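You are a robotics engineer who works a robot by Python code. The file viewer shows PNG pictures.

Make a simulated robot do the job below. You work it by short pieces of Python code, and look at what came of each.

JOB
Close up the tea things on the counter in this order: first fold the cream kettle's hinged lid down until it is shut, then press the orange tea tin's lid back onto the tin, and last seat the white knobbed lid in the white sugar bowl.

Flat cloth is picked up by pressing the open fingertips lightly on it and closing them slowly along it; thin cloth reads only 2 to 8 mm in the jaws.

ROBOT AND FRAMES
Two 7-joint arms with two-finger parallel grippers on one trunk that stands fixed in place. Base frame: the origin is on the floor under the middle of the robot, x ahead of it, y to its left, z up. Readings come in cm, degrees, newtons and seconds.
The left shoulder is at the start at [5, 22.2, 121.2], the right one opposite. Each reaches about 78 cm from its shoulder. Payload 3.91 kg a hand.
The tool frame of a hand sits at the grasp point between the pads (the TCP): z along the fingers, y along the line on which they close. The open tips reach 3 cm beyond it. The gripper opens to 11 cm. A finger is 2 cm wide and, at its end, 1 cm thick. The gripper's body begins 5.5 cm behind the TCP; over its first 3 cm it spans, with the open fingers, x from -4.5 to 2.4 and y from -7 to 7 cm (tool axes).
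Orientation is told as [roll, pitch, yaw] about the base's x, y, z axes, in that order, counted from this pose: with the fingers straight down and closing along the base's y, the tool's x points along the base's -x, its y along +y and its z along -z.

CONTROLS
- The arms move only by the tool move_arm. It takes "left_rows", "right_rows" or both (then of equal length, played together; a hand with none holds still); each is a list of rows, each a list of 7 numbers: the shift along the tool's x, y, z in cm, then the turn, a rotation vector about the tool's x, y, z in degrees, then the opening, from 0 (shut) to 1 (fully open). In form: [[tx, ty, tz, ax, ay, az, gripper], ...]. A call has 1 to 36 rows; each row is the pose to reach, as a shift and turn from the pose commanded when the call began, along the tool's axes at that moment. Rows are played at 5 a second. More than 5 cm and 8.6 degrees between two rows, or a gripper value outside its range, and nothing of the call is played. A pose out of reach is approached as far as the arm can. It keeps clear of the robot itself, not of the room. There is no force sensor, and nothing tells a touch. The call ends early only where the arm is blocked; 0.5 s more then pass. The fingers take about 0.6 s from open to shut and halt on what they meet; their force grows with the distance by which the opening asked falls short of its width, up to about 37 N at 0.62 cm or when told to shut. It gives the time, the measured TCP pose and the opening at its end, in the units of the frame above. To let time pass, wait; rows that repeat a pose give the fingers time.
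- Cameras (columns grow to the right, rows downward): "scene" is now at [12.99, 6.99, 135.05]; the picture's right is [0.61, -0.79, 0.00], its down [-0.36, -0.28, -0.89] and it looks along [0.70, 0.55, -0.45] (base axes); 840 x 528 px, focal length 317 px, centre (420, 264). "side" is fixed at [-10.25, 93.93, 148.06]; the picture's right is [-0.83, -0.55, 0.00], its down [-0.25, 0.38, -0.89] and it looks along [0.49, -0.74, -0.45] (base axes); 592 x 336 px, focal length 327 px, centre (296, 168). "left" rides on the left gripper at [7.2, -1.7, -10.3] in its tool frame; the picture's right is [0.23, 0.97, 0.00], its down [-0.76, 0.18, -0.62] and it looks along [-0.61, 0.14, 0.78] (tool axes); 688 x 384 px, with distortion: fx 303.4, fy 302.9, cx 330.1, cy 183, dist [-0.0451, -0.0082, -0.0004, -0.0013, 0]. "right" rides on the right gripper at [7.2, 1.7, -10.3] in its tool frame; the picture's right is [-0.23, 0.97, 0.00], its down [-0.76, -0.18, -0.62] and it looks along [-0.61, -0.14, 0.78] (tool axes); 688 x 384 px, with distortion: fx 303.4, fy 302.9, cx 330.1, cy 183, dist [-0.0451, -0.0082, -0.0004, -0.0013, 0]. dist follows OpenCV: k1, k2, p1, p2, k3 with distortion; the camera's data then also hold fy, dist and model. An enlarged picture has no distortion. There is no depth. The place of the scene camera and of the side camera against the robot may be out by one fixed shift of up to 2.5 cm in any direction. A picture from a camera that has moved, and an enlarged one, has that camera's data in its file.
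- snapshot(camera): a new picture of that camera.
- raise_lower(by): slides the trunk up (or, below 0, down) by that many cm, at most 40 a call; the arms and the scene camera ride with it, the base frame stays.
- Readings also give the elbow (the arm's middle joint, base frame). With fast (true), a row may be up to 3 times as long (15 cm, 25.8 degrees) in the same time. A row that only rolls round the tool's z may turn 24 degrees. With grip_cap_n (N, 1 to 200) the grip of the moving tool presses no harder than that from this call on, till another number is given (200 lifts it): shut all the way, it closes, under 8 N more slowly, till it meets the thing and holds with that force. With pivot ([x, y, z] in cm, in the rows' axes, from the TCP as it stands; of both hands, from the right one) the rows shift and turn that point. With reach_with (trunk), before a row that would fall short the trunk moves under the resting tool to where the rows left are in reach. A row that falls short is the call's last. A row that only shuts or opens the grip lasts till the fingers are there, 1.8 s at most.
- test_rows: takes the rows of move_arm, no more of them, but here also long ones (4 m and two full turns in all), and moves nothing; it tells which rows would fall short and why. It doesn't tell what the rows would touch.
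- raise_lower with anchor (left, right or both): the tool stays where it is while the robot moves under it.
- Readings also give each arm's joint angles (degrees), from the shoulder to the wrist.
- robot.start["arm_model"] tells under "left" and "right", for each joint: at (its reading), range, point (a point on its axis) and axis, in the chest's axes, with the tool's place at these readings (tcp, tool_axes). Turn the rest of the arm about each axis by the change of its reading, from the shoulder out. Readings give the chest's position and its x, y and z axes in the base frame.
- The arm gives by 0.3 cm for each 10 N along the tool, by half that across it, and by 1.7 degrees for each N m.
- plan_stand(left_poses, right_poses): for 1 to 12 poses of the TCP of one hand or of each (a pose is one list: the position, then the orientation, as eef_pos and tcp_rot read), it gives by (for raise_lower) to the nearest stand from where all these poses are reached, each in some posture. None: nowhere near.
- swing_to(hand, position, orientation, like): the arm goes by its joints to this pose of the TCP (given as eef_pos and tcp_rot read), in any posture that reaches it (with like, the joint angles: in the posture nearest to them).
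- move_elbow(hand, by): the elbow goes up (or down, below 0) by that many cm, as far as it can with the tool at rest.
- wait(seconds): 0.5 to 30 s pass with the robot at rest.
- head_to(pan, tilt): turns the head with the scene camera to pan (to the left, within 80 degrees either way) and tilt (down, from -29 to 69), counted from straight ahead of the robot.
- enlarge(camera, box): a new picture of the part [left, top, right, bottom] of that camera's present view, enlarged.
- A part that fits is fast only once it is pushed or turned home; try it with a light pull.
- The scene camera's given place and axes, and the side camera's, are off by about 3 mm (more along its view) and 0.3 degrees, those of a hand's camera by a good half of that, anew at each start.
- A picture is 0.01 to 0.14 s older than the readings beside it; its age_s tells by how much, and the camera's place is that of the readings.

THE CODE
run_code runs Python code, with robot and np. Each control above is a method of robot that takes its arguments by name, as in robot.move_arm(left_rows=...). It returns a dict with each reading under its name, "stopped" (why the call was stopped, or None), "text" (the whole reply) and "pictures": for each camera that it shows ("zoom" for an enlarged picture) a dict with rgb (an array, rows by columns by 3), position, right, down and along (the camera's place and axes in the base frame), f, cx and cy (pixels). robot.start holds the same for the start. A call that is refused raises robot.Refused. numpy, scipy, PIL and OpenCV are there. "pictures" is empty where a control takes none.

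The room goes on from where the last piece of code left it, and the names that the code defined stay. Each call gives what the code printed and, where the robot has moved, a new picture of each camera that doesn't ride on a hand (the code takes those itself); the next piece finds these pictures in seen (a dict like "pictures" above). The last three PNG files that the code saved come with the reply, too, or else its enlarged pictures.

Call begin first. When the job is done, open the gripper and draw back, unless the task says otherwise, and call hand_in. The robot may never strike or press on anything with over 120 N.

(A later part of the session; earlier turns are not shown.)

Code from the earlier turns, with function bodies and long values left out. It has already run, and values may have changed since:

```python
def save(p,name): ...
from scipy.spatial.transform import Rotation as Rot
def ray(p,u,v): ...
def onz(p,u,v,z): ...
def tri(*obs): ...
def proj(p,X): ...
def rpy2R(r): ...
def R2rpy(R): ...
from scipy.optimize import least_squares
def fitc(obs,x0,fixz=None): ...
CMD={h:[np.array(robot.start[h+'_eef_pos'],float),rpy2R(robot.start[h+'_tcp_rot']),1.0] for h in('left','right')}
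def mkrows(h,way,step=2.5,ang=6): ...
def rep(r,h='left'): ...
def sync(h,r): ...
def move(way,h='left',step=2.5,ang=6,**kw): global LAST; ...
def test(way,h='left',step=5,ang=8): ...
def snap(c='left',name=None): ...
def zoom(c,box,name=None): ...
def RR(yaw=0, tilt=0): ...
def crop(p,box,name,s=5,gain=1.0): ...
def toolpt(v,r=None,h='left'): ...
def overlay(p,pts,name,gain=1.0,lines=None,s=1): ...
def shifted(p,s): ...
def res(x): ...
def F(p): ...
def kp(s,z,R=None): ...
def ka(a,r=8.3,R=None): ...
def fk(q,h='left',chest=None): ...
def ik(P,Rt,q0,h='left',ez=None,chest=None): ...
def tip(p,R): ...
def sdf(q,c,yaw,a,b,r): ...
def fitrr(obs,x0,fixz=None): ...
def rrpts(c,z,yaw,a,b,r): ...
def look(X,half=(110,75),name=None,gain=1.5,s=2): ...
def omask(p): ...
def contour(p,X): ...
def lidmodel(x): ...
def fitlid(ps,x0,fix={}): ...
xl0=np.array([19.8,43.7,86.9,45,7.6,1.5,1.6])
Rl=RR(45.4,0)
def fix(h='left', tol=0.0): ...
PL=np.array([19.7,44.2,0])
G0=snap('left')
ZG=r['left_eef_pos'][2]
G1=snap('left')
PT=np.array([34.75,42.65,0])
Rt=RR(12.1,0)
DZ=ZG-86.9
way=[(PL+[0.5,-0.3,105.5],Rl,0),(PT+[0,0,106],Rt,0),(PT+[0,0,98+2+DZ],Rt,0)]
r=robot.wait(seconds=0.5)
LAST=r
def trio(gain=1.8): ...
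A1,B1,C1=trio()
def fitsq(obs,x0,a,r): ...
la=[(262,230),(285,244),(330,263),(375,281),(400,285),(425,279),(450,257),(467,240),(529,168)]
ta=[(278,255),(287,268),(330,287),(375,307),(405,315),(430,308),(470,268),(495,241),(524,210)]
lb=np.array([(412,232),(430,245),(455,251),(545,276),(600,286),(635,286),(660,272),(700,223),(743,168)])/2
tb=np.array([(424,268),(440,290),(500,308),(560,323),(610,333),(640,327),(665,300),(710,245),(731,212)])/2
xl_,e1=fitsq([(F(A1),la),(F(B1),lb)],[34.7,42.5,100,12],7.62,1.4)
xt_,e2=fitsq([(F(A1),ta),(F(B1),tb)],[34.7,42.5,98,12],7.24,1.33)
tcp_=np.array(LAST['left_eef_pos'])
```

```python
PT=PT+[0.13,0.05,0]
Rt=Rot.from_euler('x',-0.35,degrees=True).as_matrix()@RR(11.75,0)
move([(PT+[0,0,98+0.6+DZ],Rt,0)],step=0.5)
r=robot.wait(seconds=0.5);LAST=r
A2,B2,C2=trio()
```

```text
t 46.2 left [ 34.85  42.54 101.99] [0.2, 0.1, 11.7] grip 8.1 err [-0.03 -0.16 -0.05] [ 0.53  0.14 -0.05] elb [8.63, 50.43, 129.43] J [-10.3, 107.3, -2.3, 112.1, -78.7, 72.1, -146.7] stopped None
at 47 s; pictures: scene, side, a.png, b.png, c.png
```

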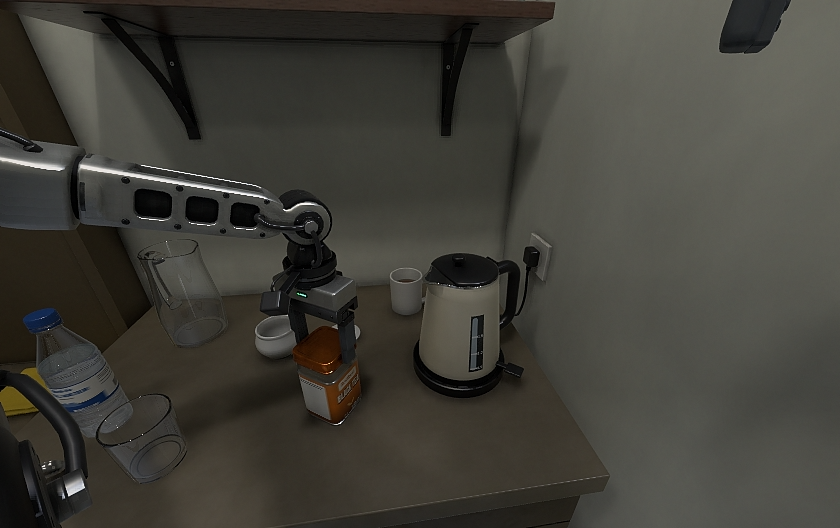

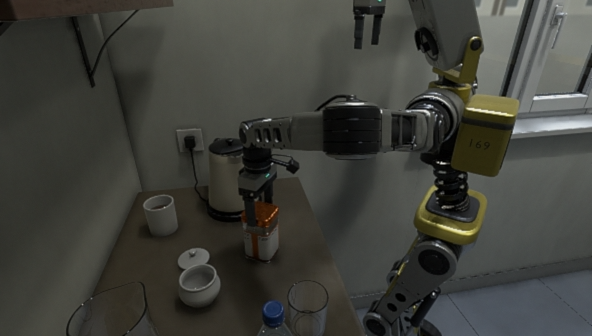

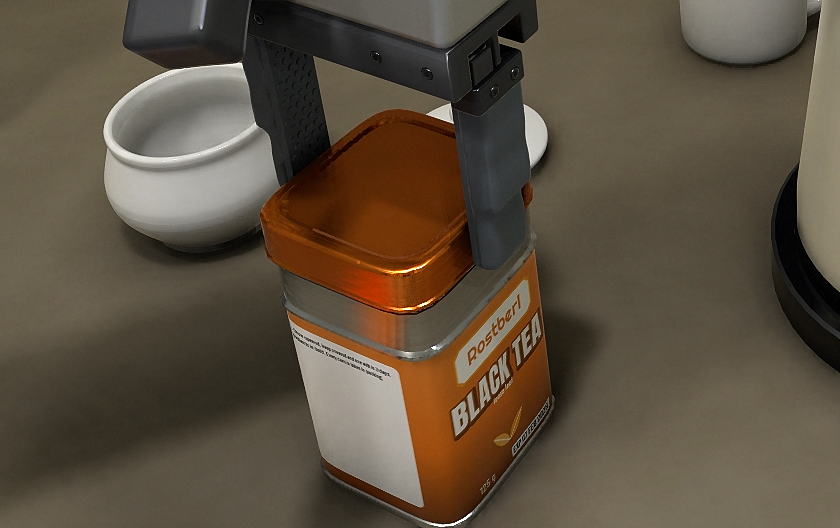

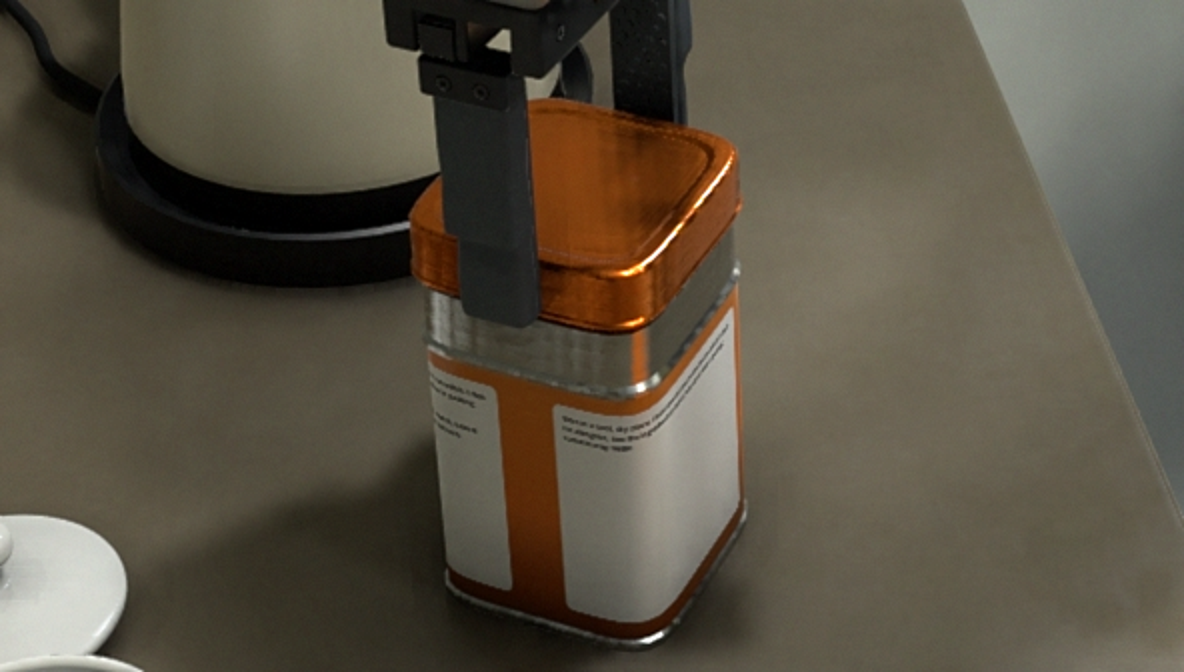

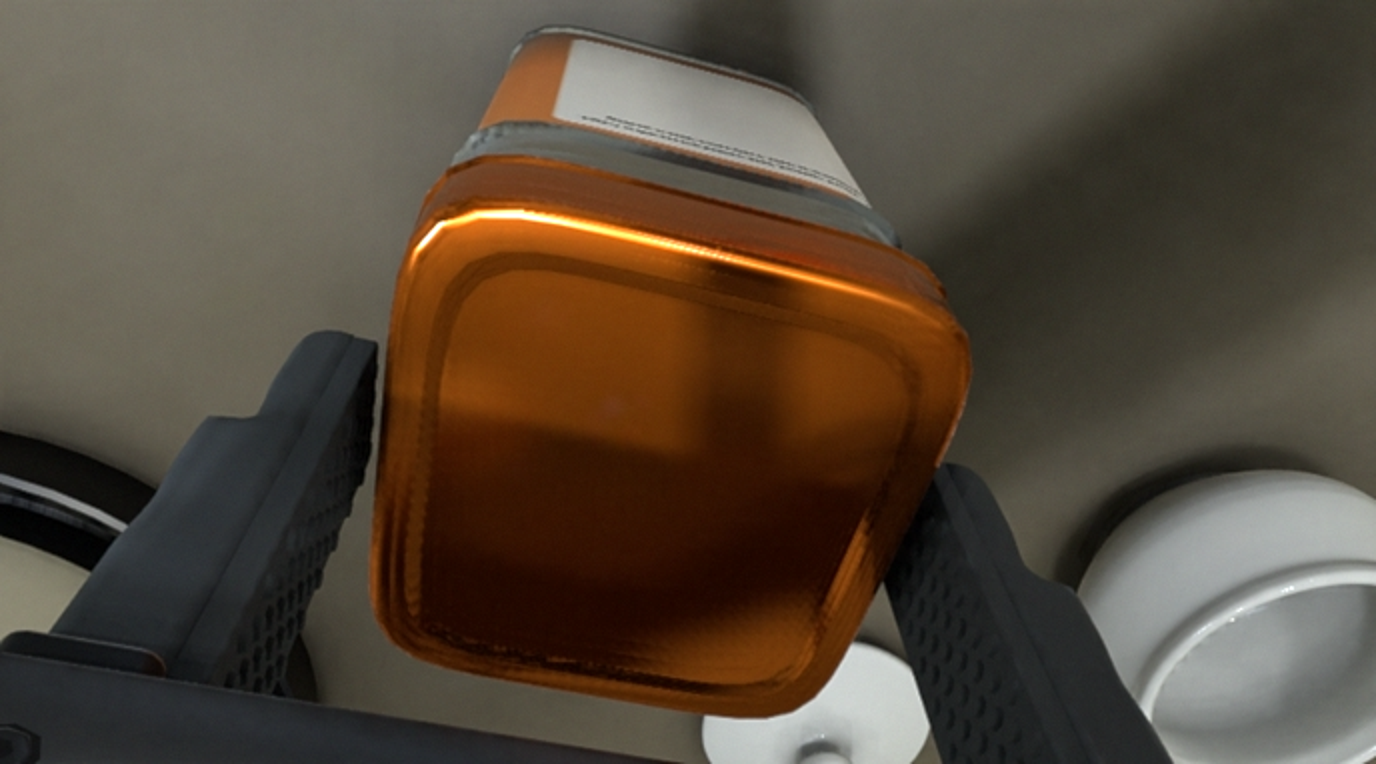

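```python
for z in (101.6,101.2,100.8,100.4,100.1):
    r=move([(PT+[0,0,z],Rt,0,2)])
    if r['left_eef_pos'][2]-z>0.3: break
A3,B3,C3=trio()
```

```text
t 47.4 left [ 34.87  42.51 101.58] [0.3, 0.1, 11.7] grip 8.1 err [-0.01 -0.19 -0.02] [ 0.62  0.16 -0.05] elb [8.66, 50.51, 129.55] J [-11.2, 107.1, -1.9, 111.9, -79.1, 71.7, -146.6] stopped None
t 48.1 left [ 34.91  42.54 101.23] [0.2, 0.1, 11.7] grip 8.1 err [ 0.03 -0.16  0.03] [ 0.53  0.14 -0.05] elb [8.82, 50.6, 129.29] J [-11.9, 106.9, -1.8, 111.9, -79.5, 71.2, -146.5] stopped None
t 48.9 left [ 34.81  42.46 100.67] [0.2, 0.2, 11.7] grip 8.1 err [-0.07 -0.24 -0.13] [ 0.51  0.24 -0.05] elb [8.93, 50.7, 129.27] J [-13.0, 106.7, -1.6, 111.9, -80.0, 70.5, -146.3] stopped None
t 49.6 left [ 34.74  42.57 100.36] [0.3, 0.1, 11.7] grip 8.1 err [-0.14 -0.13 -0.04] [ 0.62  0.16 -0.05] elb [8.76, 50.81, 128.79] J [-13.8, 106.5, -1.4, 111.9, -80.5, 70.0, -146.2] stopped None
t 50.2 left [ 34.89  42.59 100.08] [0.3, 0.1, 11.7] grip 8.1 err [ 0.01 -0.11 -0.02] [ 0.62  0.16 -0.05] elb [9.01, 50.86, 128.69] J [-14.2, 106.4, -1.3, 111.8, -80.7, 69.7, -146.1] stopped None
at 50 s; pictures: scene, side, a.png, b.png, c.png
```

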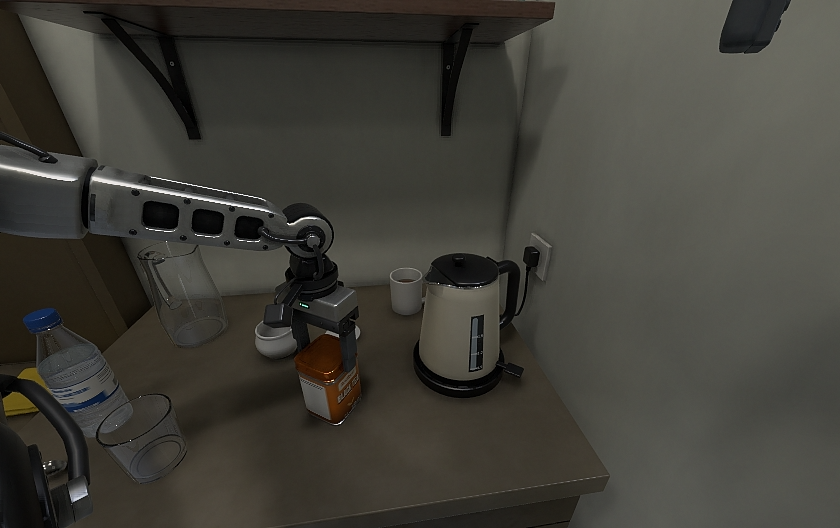

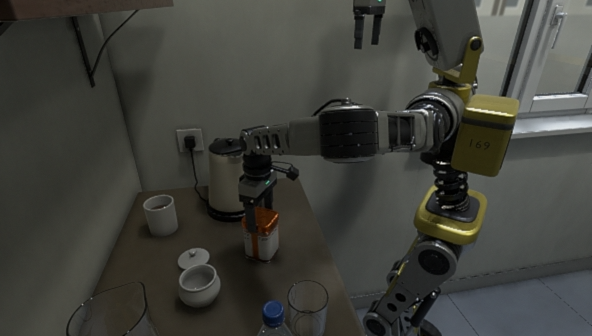

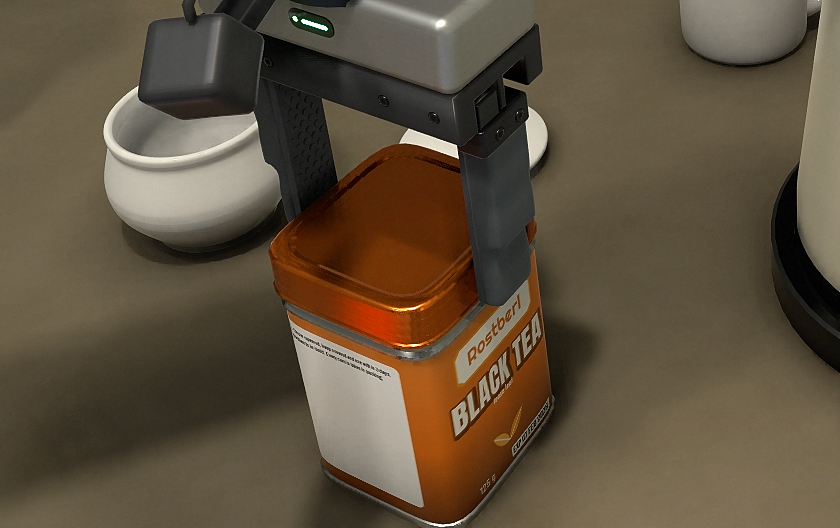

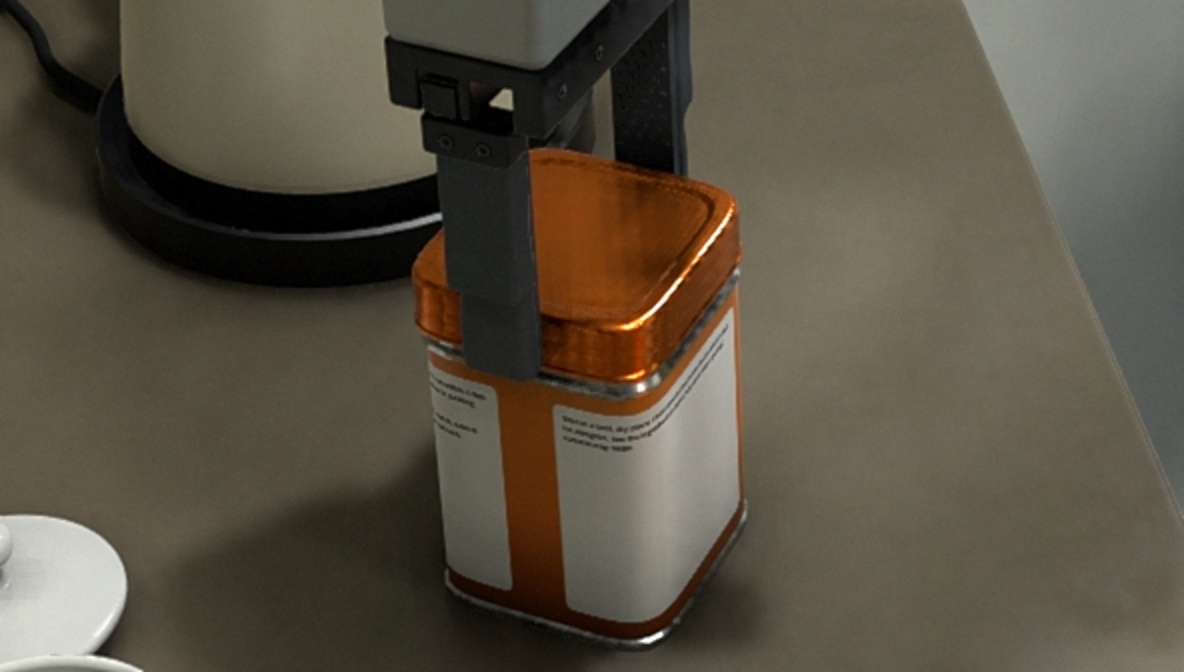

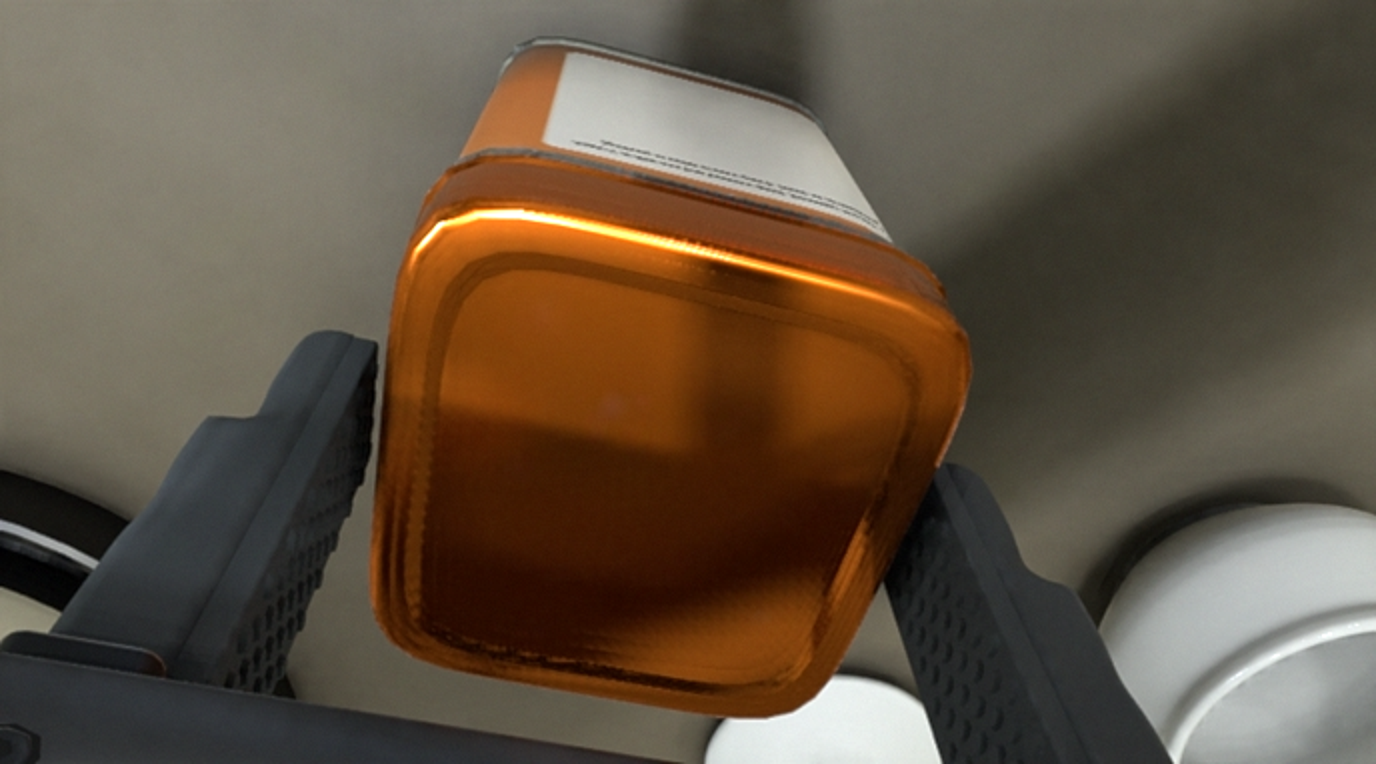

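```python
for z in (99.85,99.6,99.4,99.2,99.0):
    r=move([(PT+[0,0,z],Rt,0,2)])
    if r['left_eef_pos'][2]-z>0.55: break
A4,B4,C4=trio()
```

```text
t 50.8 left [ 34.9   42.58 100.06] [0.3, -0.3, 11.9] grip 8.1 err [ 0.02 -0.12  0.21] [ 0.71 -0.23  0.15] elb [9.01, 50.86, 128.69] J [-14.2, 106.3, -1.3, 111.9, -80.9, 69.5, -146.0] stopped None
t 51.4 left [ 34.89  42.56 100.06] [0.3, -0.3, 11.9] grip 8.11 err [ 0.01 -0.14  0.46] [ 0.71 -0.23  0.15] elb [9.11, 50.85, 128.99] J [-14.7, 106.4, -0.9, 111.7, -80.9, 69.5, -146.1] stopped None
t 52.0 left [ 34.89  42.55 100.06] [0.3, -0.3, 11.9] grip 8.11 err [ 0.01 -0.15  0.66] [ 0.71 -0.23  0.15] elb [9.14, 50.76, 128.7] J [-14.7, 106.3, -1.0, 111.7, -80.9, 69.5, -146.2] stopped None
at 52 s; pictures: scene, side, a.png, b.png, c.png
```

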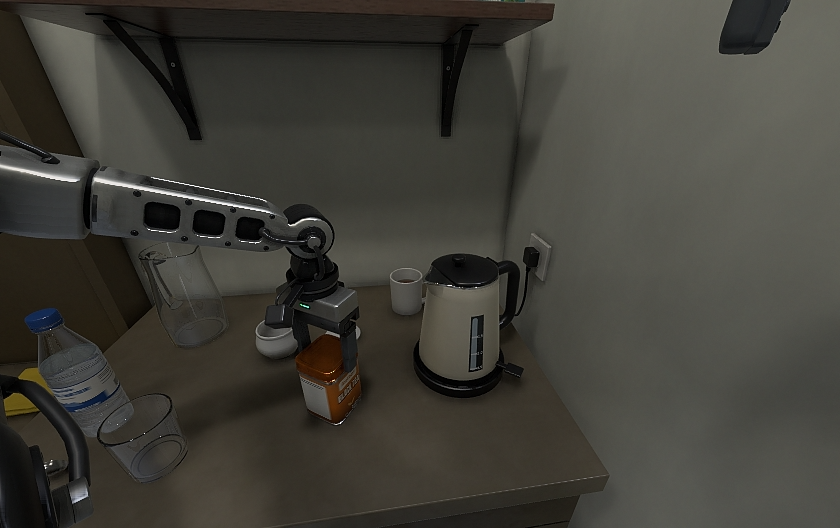

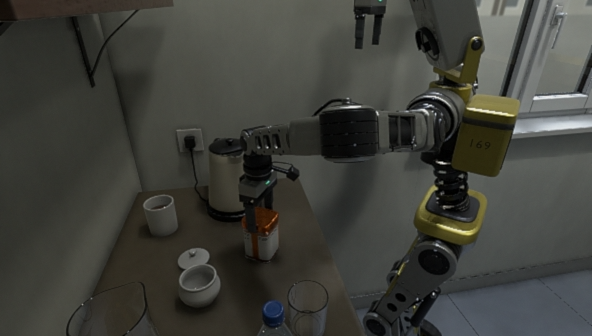

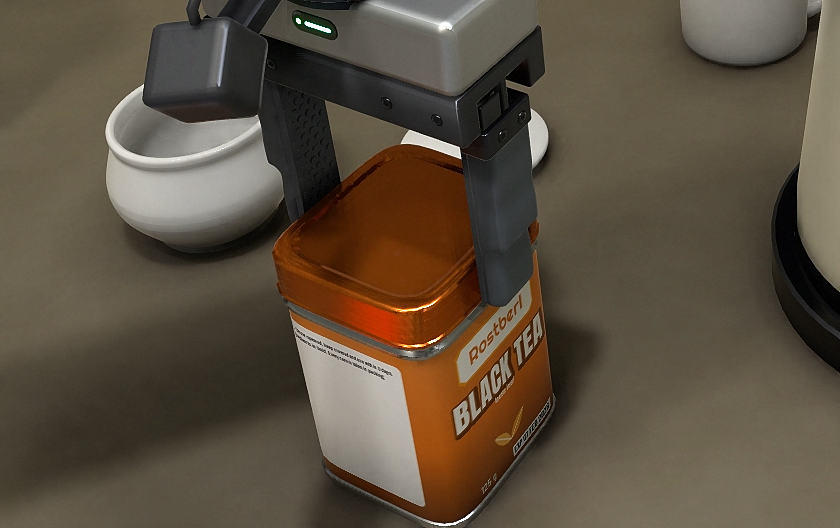

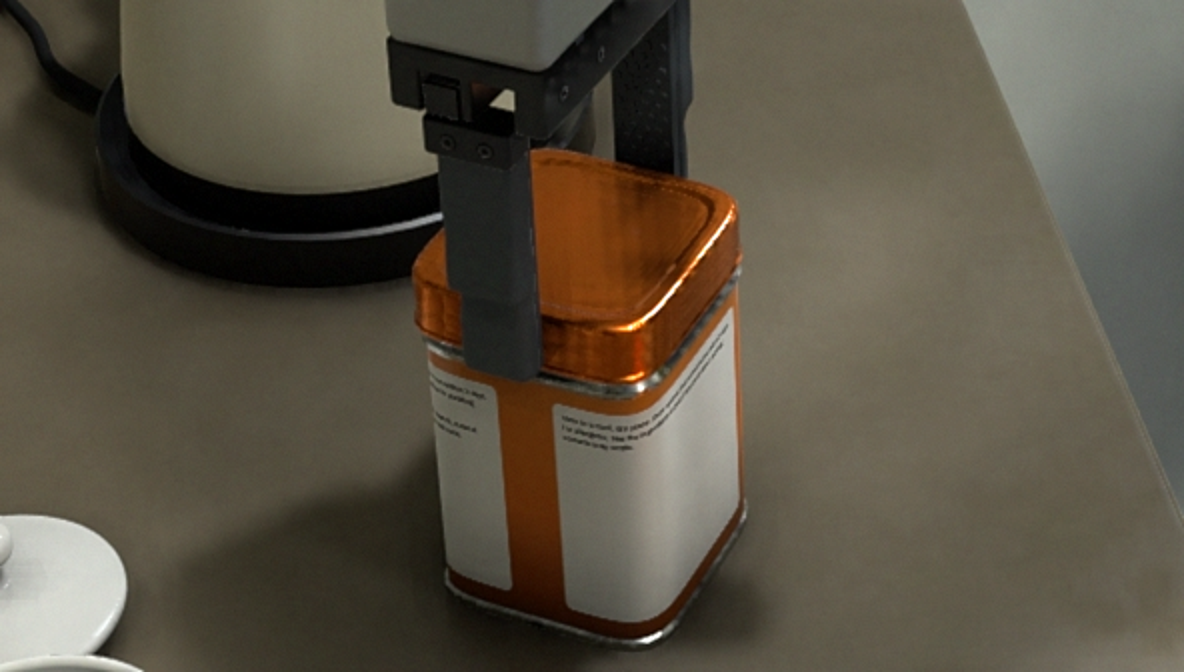

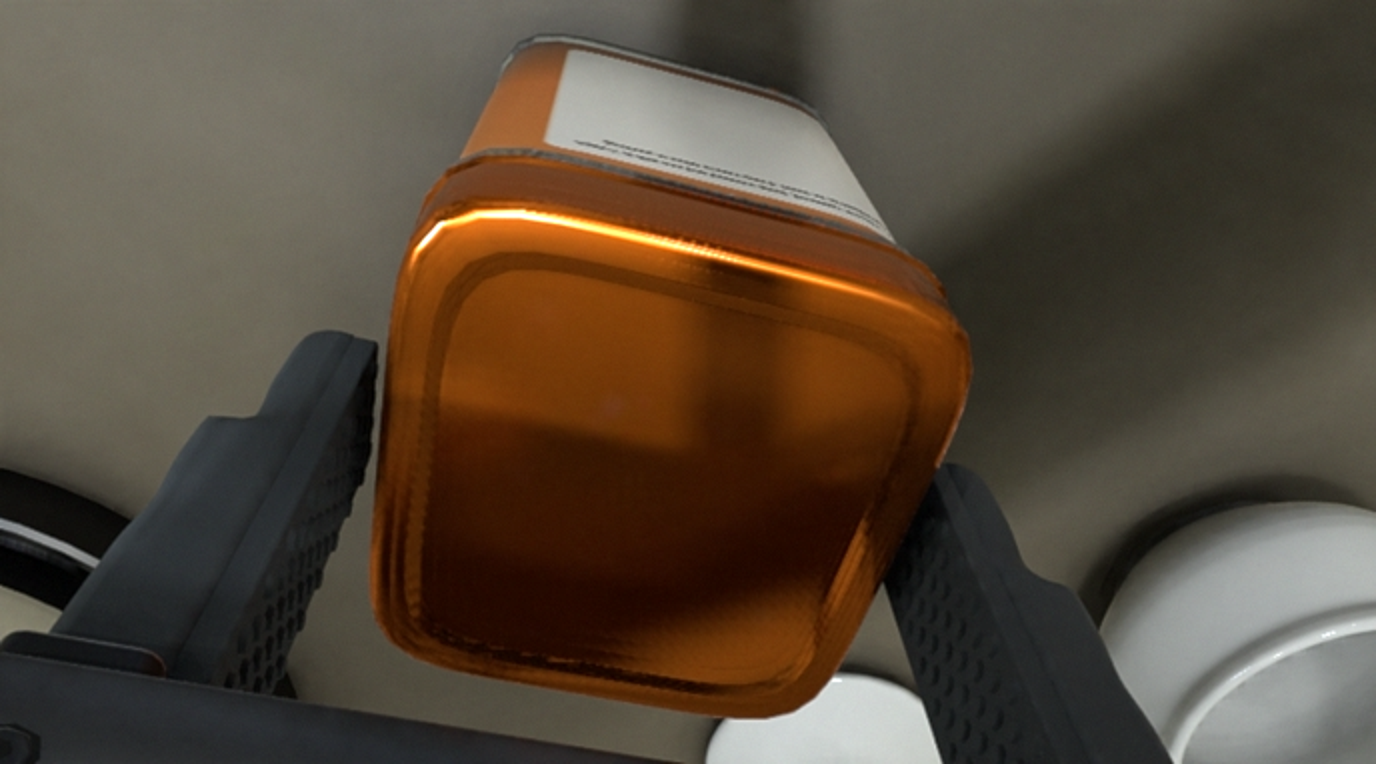

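```python
move([(PT+[0,0,100.0],Rt,0,2)])
CMD['left'][2]=0.74
move([(None,None,0.9,3)])
move([(PT+[0,0,104],Rt,0.9)],step=1.3)
def tinviews(tag=None):
    a=zoom('scene',[285,330,375,430]);b=zoom('side',[234,204,290,266]);return a,b
Pa,Pb=tinviews()
move([(None,None,0.0,3)])
move([(PT+[0,0,102.0],Rt,0)],step=1)
for z in (101.5,101.1,100.8,100.5,100.25,100.0):
    r=move([(PT+[0,0,z],Rt,0,2)])
    if r['left_eef_pos'][2]-z>1.25: break
Qa,Qb=tinviews()
overlay(Pb,None,'a.png',1.8,s=2);overlay(Qb,None,'b.png',1.8,s=2);overlay(Qa,None,'c.png',1.8)
```

```text
t 52.8 left [ 34.8   42.47 100.15] [0.2, -0.2, 11.9] grip 8.1 err [-0.08 -0.23  0.15] [ 0.59 -0.15  0.15] elb [8.96, 50.87, 128.75] J [-13.8, 106.3, -1.6, 112.0, -80.9, 69.7, -146.0] stopped None
t 53.7 left [34.83 42.59 99.97] [0.2, -0.2, 11.9] grip 9.91 err [-0.05 -0.11 -0.03] [ 0.59 -0.15  0.15] elb [9.19, 50.65, 129.03] J [-14.1, 106.2, -1.5, 112.1, -81.1, 69.4, -145.8] stopped None
t 54.9 left [ 34.85  42.51 104.12] [0.2, -0.2, 11.9] grip 9.91 err [-0.03 -0.19  0.12] [ 0.59 -0.15  0.15] elb [7.8, 50.26, 130.37] J [-6.3, 108.1, -2.9, 112.1, -76.8, 74.8, -147.2] stopped None
t 58.6 left [ 34.74  42.55 103.97] [0.3, -0.2, 11.9] grip 0.02 err [-0.14 -0.15 -0.03] [ 0.68 -0.13  0.15] elb [8.12, 50.76, 130.21] J [-6.7, 108.1, -2.6, 112.1, -76.8, 74.7, -147.1] stopped None
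t 59.4 left [ 34.85  42.5  101.98] [0.3, -0.2, 11.9] grip 0.02 err [-0.03 -0.2  -0.02] [ 0.68 -0.13  0.15] elb [8.52, 50.63, 129.5] J [-10.2, 107.0, -2.2, 112.2, -79.1, 72.2, -146.4] stopped None
t 60.0 left [ 34.93  42.44 101.62] [0.2, -0.3, 11.9] grip 0.02 err [ 0.05 -0.26  0.12] [ 0.61 -0.25  0.15] elb [8.42, 50.9, 129.34] J [-10.7, 106.7, -2.2, 112.2, -79.6, 71.7, -146.3] stopped None
t 60.6 left [ 34.94  42.42 101.61] [0.4, -0.4, 11.8] grip 0.02 err [ 0.06 -0.28  0.51] [ 0.82 -0.31  0.05] elb [8.89, 50.68, 129.17] J [-11.5, 106.8, -1.6, 112.1, -79.6, 71.7, -146.2] stopped None
t 61.2 left [ 34.93  42.42 101.6 ] [0.5, -0.4, 11.8] grip 0.02 err [ 0.05 -0.28  0.8 ] [ 0.92 -0.29  0.05] elb [8.8, 50.71, 129.16] J [-11.6, 106.8, -1.6, 112.1, -79.7, 71.6, -146.2] stopped None
t 61.8 left [ 34.93  42.42 101.59] [0.6, -0.5, 11.8] grip 0.02 err [ 0.05 -0.28  1.09] [ 1.04 -0.37  0.05] elb [8.8, 50.71, 129.16] J [-11.7, 106.7, -1.5, 112.0, -79.8, 71.5, -146.3] stopped None
t 62.3 left [ 34.94  42.41 101.58] [0.6, -0.5, 11.8] grip 0.02 err [ 0.06 -0.29  1.33] [ 1.04 -0.37  0.05] elb [8.8, 50.71, 129.16] J [-11.9, 106.8, -1.3, 112.0, -79.9, 71.5, -146.2] stopped None
at 62 s; pictures: scene, side, a.png, b.png, c.png
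```

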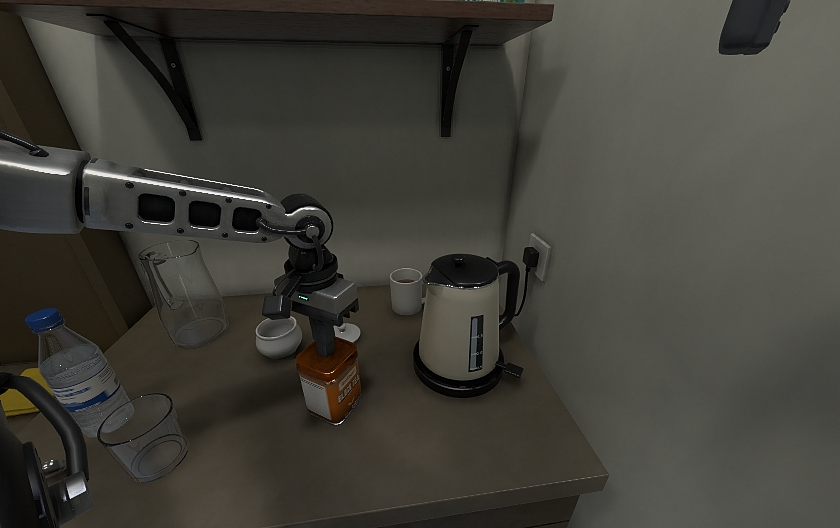

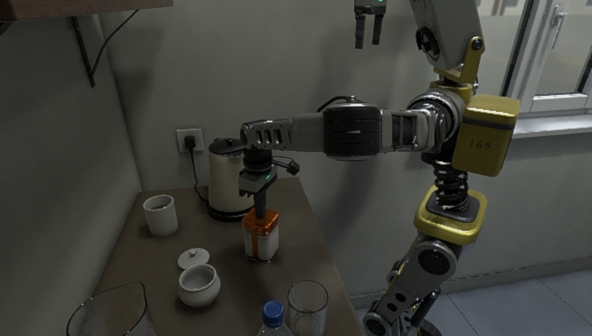

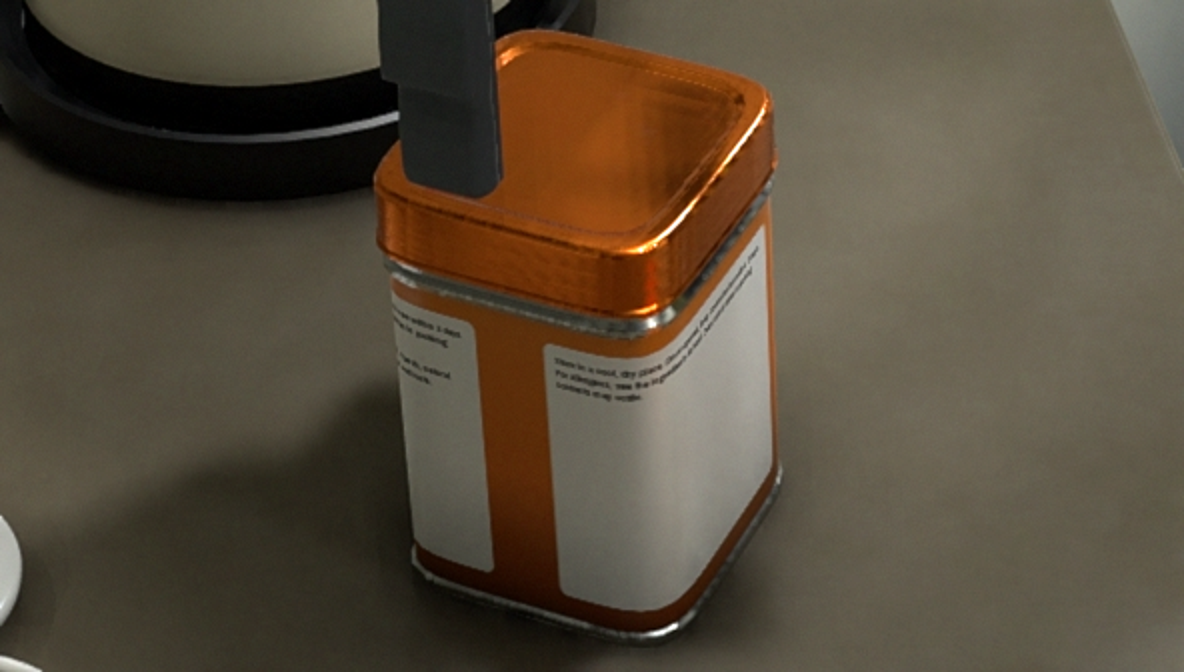

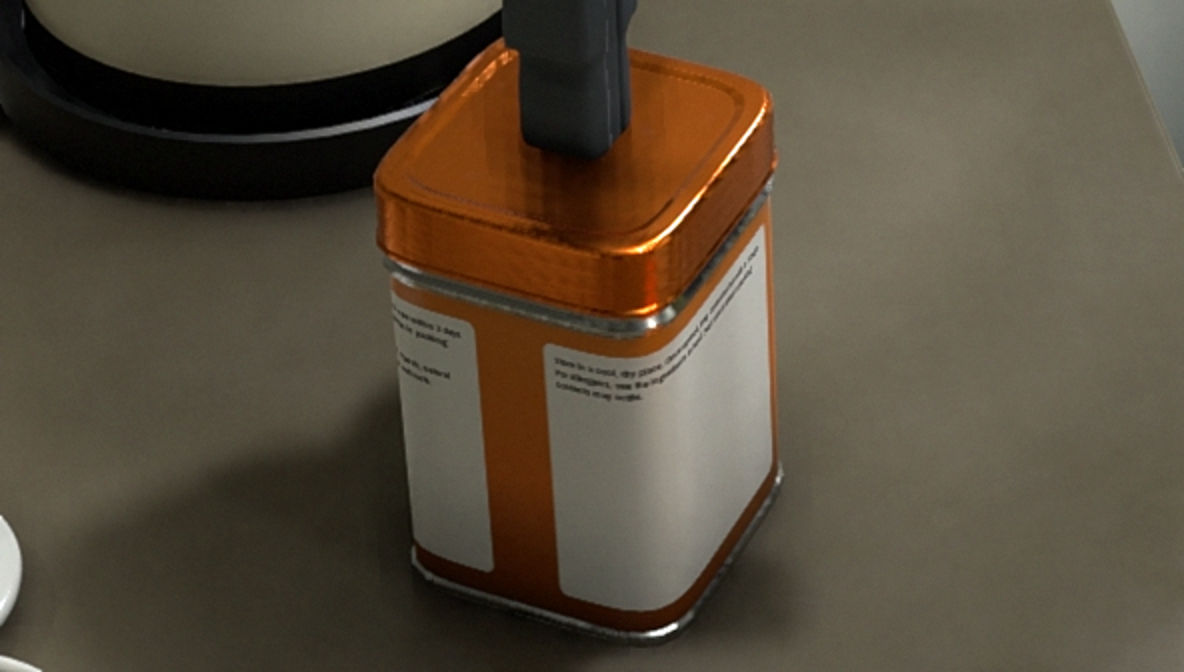

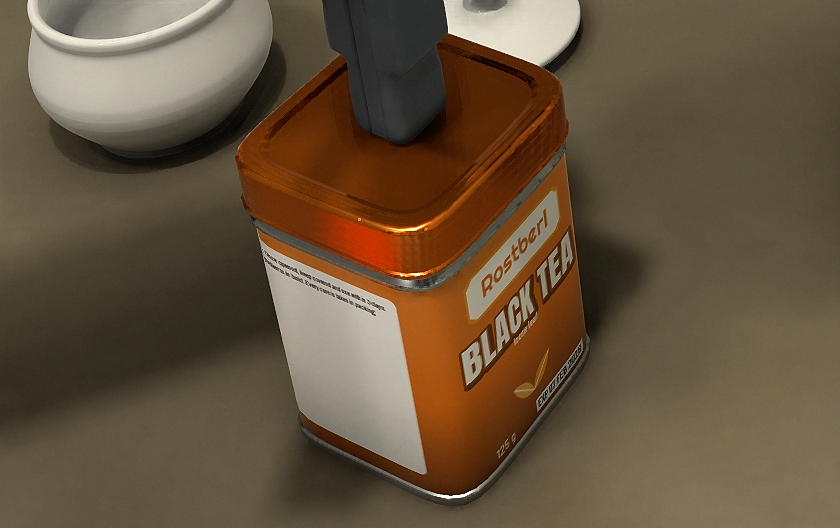

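```python
move([(PT+[0,0,101.6],Rt,0,2),(PT+[0,0,104],Rt,0)],step=1.2)
move([(None,None,0.9,3)])
move([(PT+[0,0,100.15],Rt,0.9)],step=1.2)
move([(None,None,0.78,2)])
move([(None,None,0.0,1),(None,None,0.0,2)],grip_cap_n=15)
Pa,Pb=tinviews()
move([(PT+[0,0,100.85],Rt,0,4)])
r=robot.wait(seconds=0.5);LAST=r;rep(r)
Qa,Qb=tinviews()
overlay(Pb,None,'a.png',1.8,s=2);overlay(Qb,None,'b.png',1.8,s=2);overlay(Qa,None,'c.png',1.8)
```

```text
t 63.6 left [ 34.82  42.49 104.03] [0.2, -0.2, 11.9] grip 0.02 err [-0.06 -0.21  0.03] [ 0.59 -0.15  0.15] elb [7.97, 50.46, 130.51] J [-6.4, 108.8, -3.2, 112.3, -76.2, 74.2, -147.2] stopped None
t 64.9 left [ 34.81  42.48 104.08] [0.2, -0.1, 11.9] grip 9.92 err [-0.07 -0.22  0.08] [ 0.57 -0.06  0.15] elb [7.97, 50.46, 130.51] J [-6.4, 108.8, -3.2, 112.2, -76.2, 74.2, -147.3] stopped None
t 66.1 left [ 34.84  42.55 100.08] [0.3, -0.1, 11.8] grip 9.92 err [-0.04 -0.15 -0.07] [ 0.66 -0.04  0.05] elb [9.04, 50.77, 128.99] J [-13.8, 106.7, -1.8, 112.0, -80.6, 69.5, -146.1] stopped None
t 66.8 left [ 34.65  42.44 100.1 ] [0.3, -0.1, 11.8] grip 8.71 err [-0.23 -0.26 -0.05] [ 0.66 -0.04  0.05] elb [9.02, 50.84, 128.87] J [-13.4, 106.6, -2.1, 112.2, -80.7, 69.5, -145.9] stopped None
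t 68.0 left [ 34.81  42.46 100.06] [0.3, -0.1, 11.8] grip 8.13 err [-0.07 -0.24 -0.09] [ 0.66 -0.04  0.05] elb [9.24, 50.73, 128.99] J [-13.6, 106.7, -1.9, 112.1, -80.6, 69.5, -146.0] stopped None
t 69.4 left [ 34.81  42.52 100.87] [0.2, -0.1, 11.8] grip 8.13 err [-0.07 -0.18  0.02] [ 0.57 -0.06  0.05] elb [8.88, 50.56, 129.05] J [-11.9, 106.9, -2.5, 112.4, -80.0, 70.4, -146.1] stopped None
t 69.9 left [ 34.78  42.52 100.79] [0.3, -0.1, 11.8] grip 8.13 err [-0.1  -0.18 -0.06] [ 0.66 -0.04  0.05] elb [8.88, 50.56, 129.05] J [-11.9, 106.9, -2.5, 112.2, -79.9, 70.5, -146.2] stopped None
at 70 s; pictures: scene, side, a.png, b.png, c.png
```

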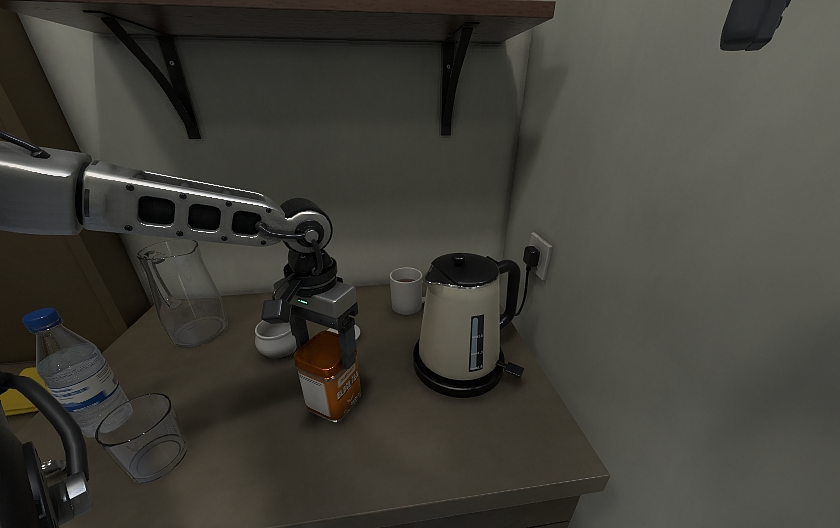

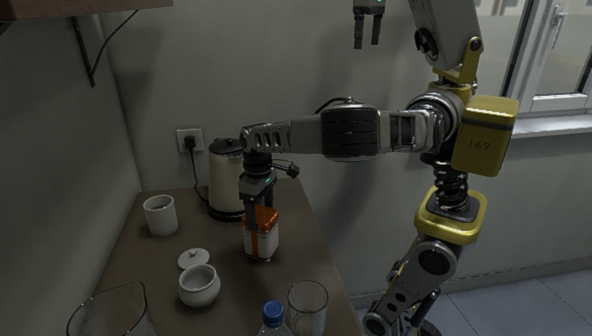

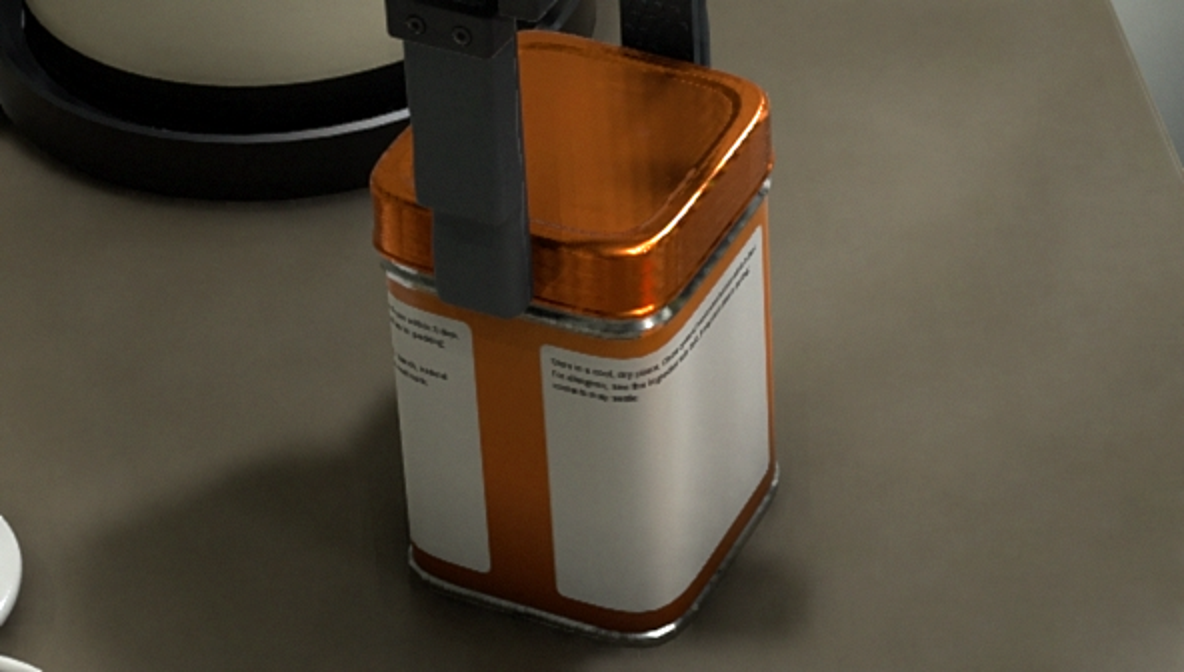

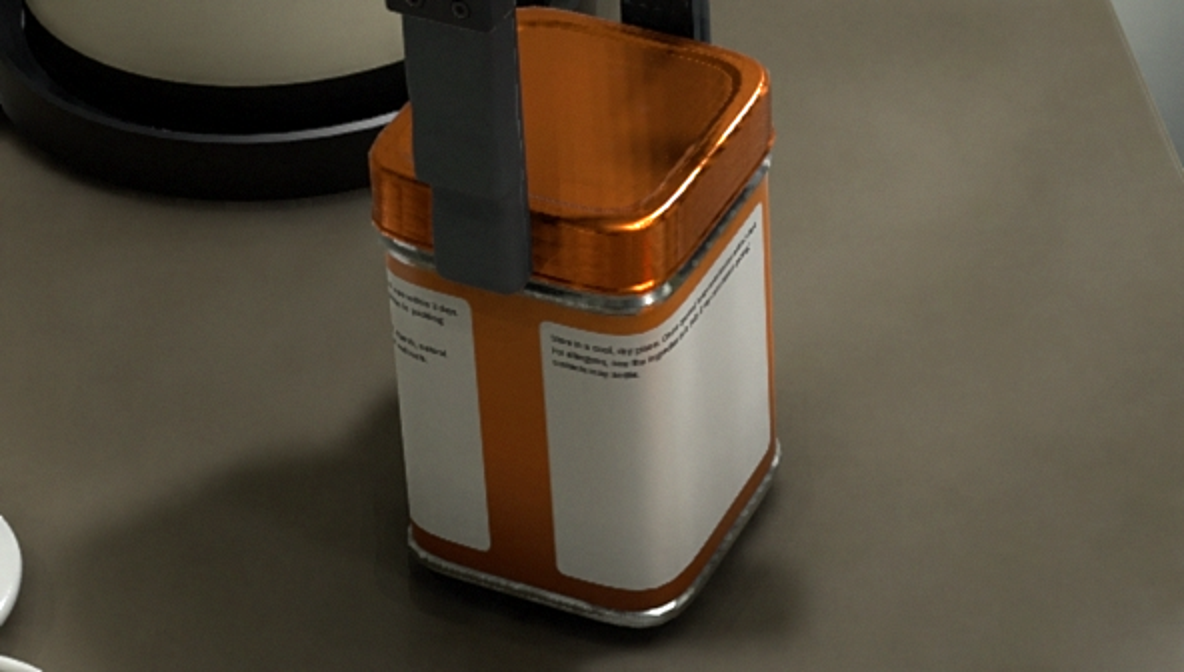

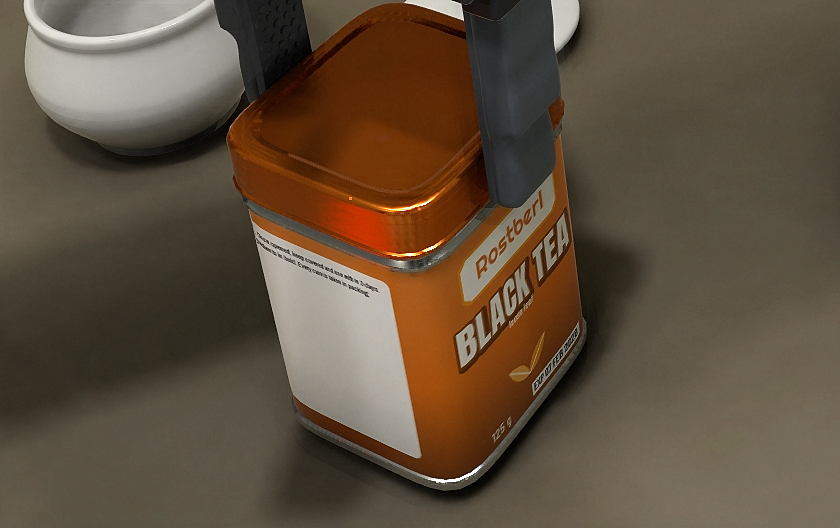

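```python
move([(PT+[0,0,100.1],Rt,0,4),(PT+[0,0,99.7],Rt,0,2)])
move([(PT+[0,0,100.05],Rt,0,2)])
CMD['left'][2]=0.74
move([(None,None,0.92,3)])
move([(PT+[0,0,107],Rt,0.92)],step=1.5)
Rs=RR(45,0)
way=[([38,50,108],RR(35,0),0.92),([43.5,53,104],Rs,0.92)]
test(way);move(way,step=2,ang=5)
r=robot.wait(seconds=0.5);LAST=r
S1=snap('left');overlay(S1,None,'a.png',1.3,s=2)
S1z=look([47.1,55,88.5],half=(70,45),name='b.png',gain=1.2)
S1s=zoom('scene',[245,300,375,370]);overlay(S1s,None,'c.png',1.6)
```

```text
t 71.2 left [ 34.73  42.52 100.08] [0.4, -0.1, 11.8] grip 8.13 err [-0.15 -0.18  0.38] [ 0.76 -0.02  0.05] elb [9.03, 50.74, 128.78] J [-14.2, 106.6, -1.4, 111.9, -80.7, 69.4, -146.0] stopped None
t 71.9 left [ 34.73  42.53 100.08] [0.4, -0.3, 11.9] grip 8.13 err [-0.15 -0.17  0.03] [ 0.8  -0.21  0.15] elb [9.03, 50.74, 128.78] J [-13.8, 106.6, -1.7, 112.0, -80.7, 69.5, -146.0] stopped None
t 73.5 left [ 34.86  42.51 100.06] [0.4, -0.2, 11.7] grip 10.11 err [-0.02 -0.19  0.01] [ 0.78 -0.11 -0.05] elb [9.03, 50.74, 128.78] J [-14.1, 106.6, -1.6, 112.0, -80.8, 69.4, -145.9] stopped None
t 75.1 left [ 34.8   42.5  106.93] [0.4, -0.2, 11.7] grip 10.11 err [-0.08 -0.2  -0.07] [ 0.78 -0.11 -0.05] elb [7.25, 49.9, 131.29] J [-2.9, 110.1, -2.0, 111.5, -73.3, 78.3, -148.2] stopped None
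every row is in reach
t 77.4 left [ 43.52  52.76 103.85] [0.3, -0.5, 45.0] grip 10.11 err [ 0.02 -0.24 -0.15] [ 0.57 -0.14  0.  ] elb [16.44, 47.98, 131.66] J [-40.5, 119.8, 15.2, 74.4, -59.5, 70.3, -141.5] stopped None
at 78 s; pictures: scene, side, a.png, b.png, c.png
```

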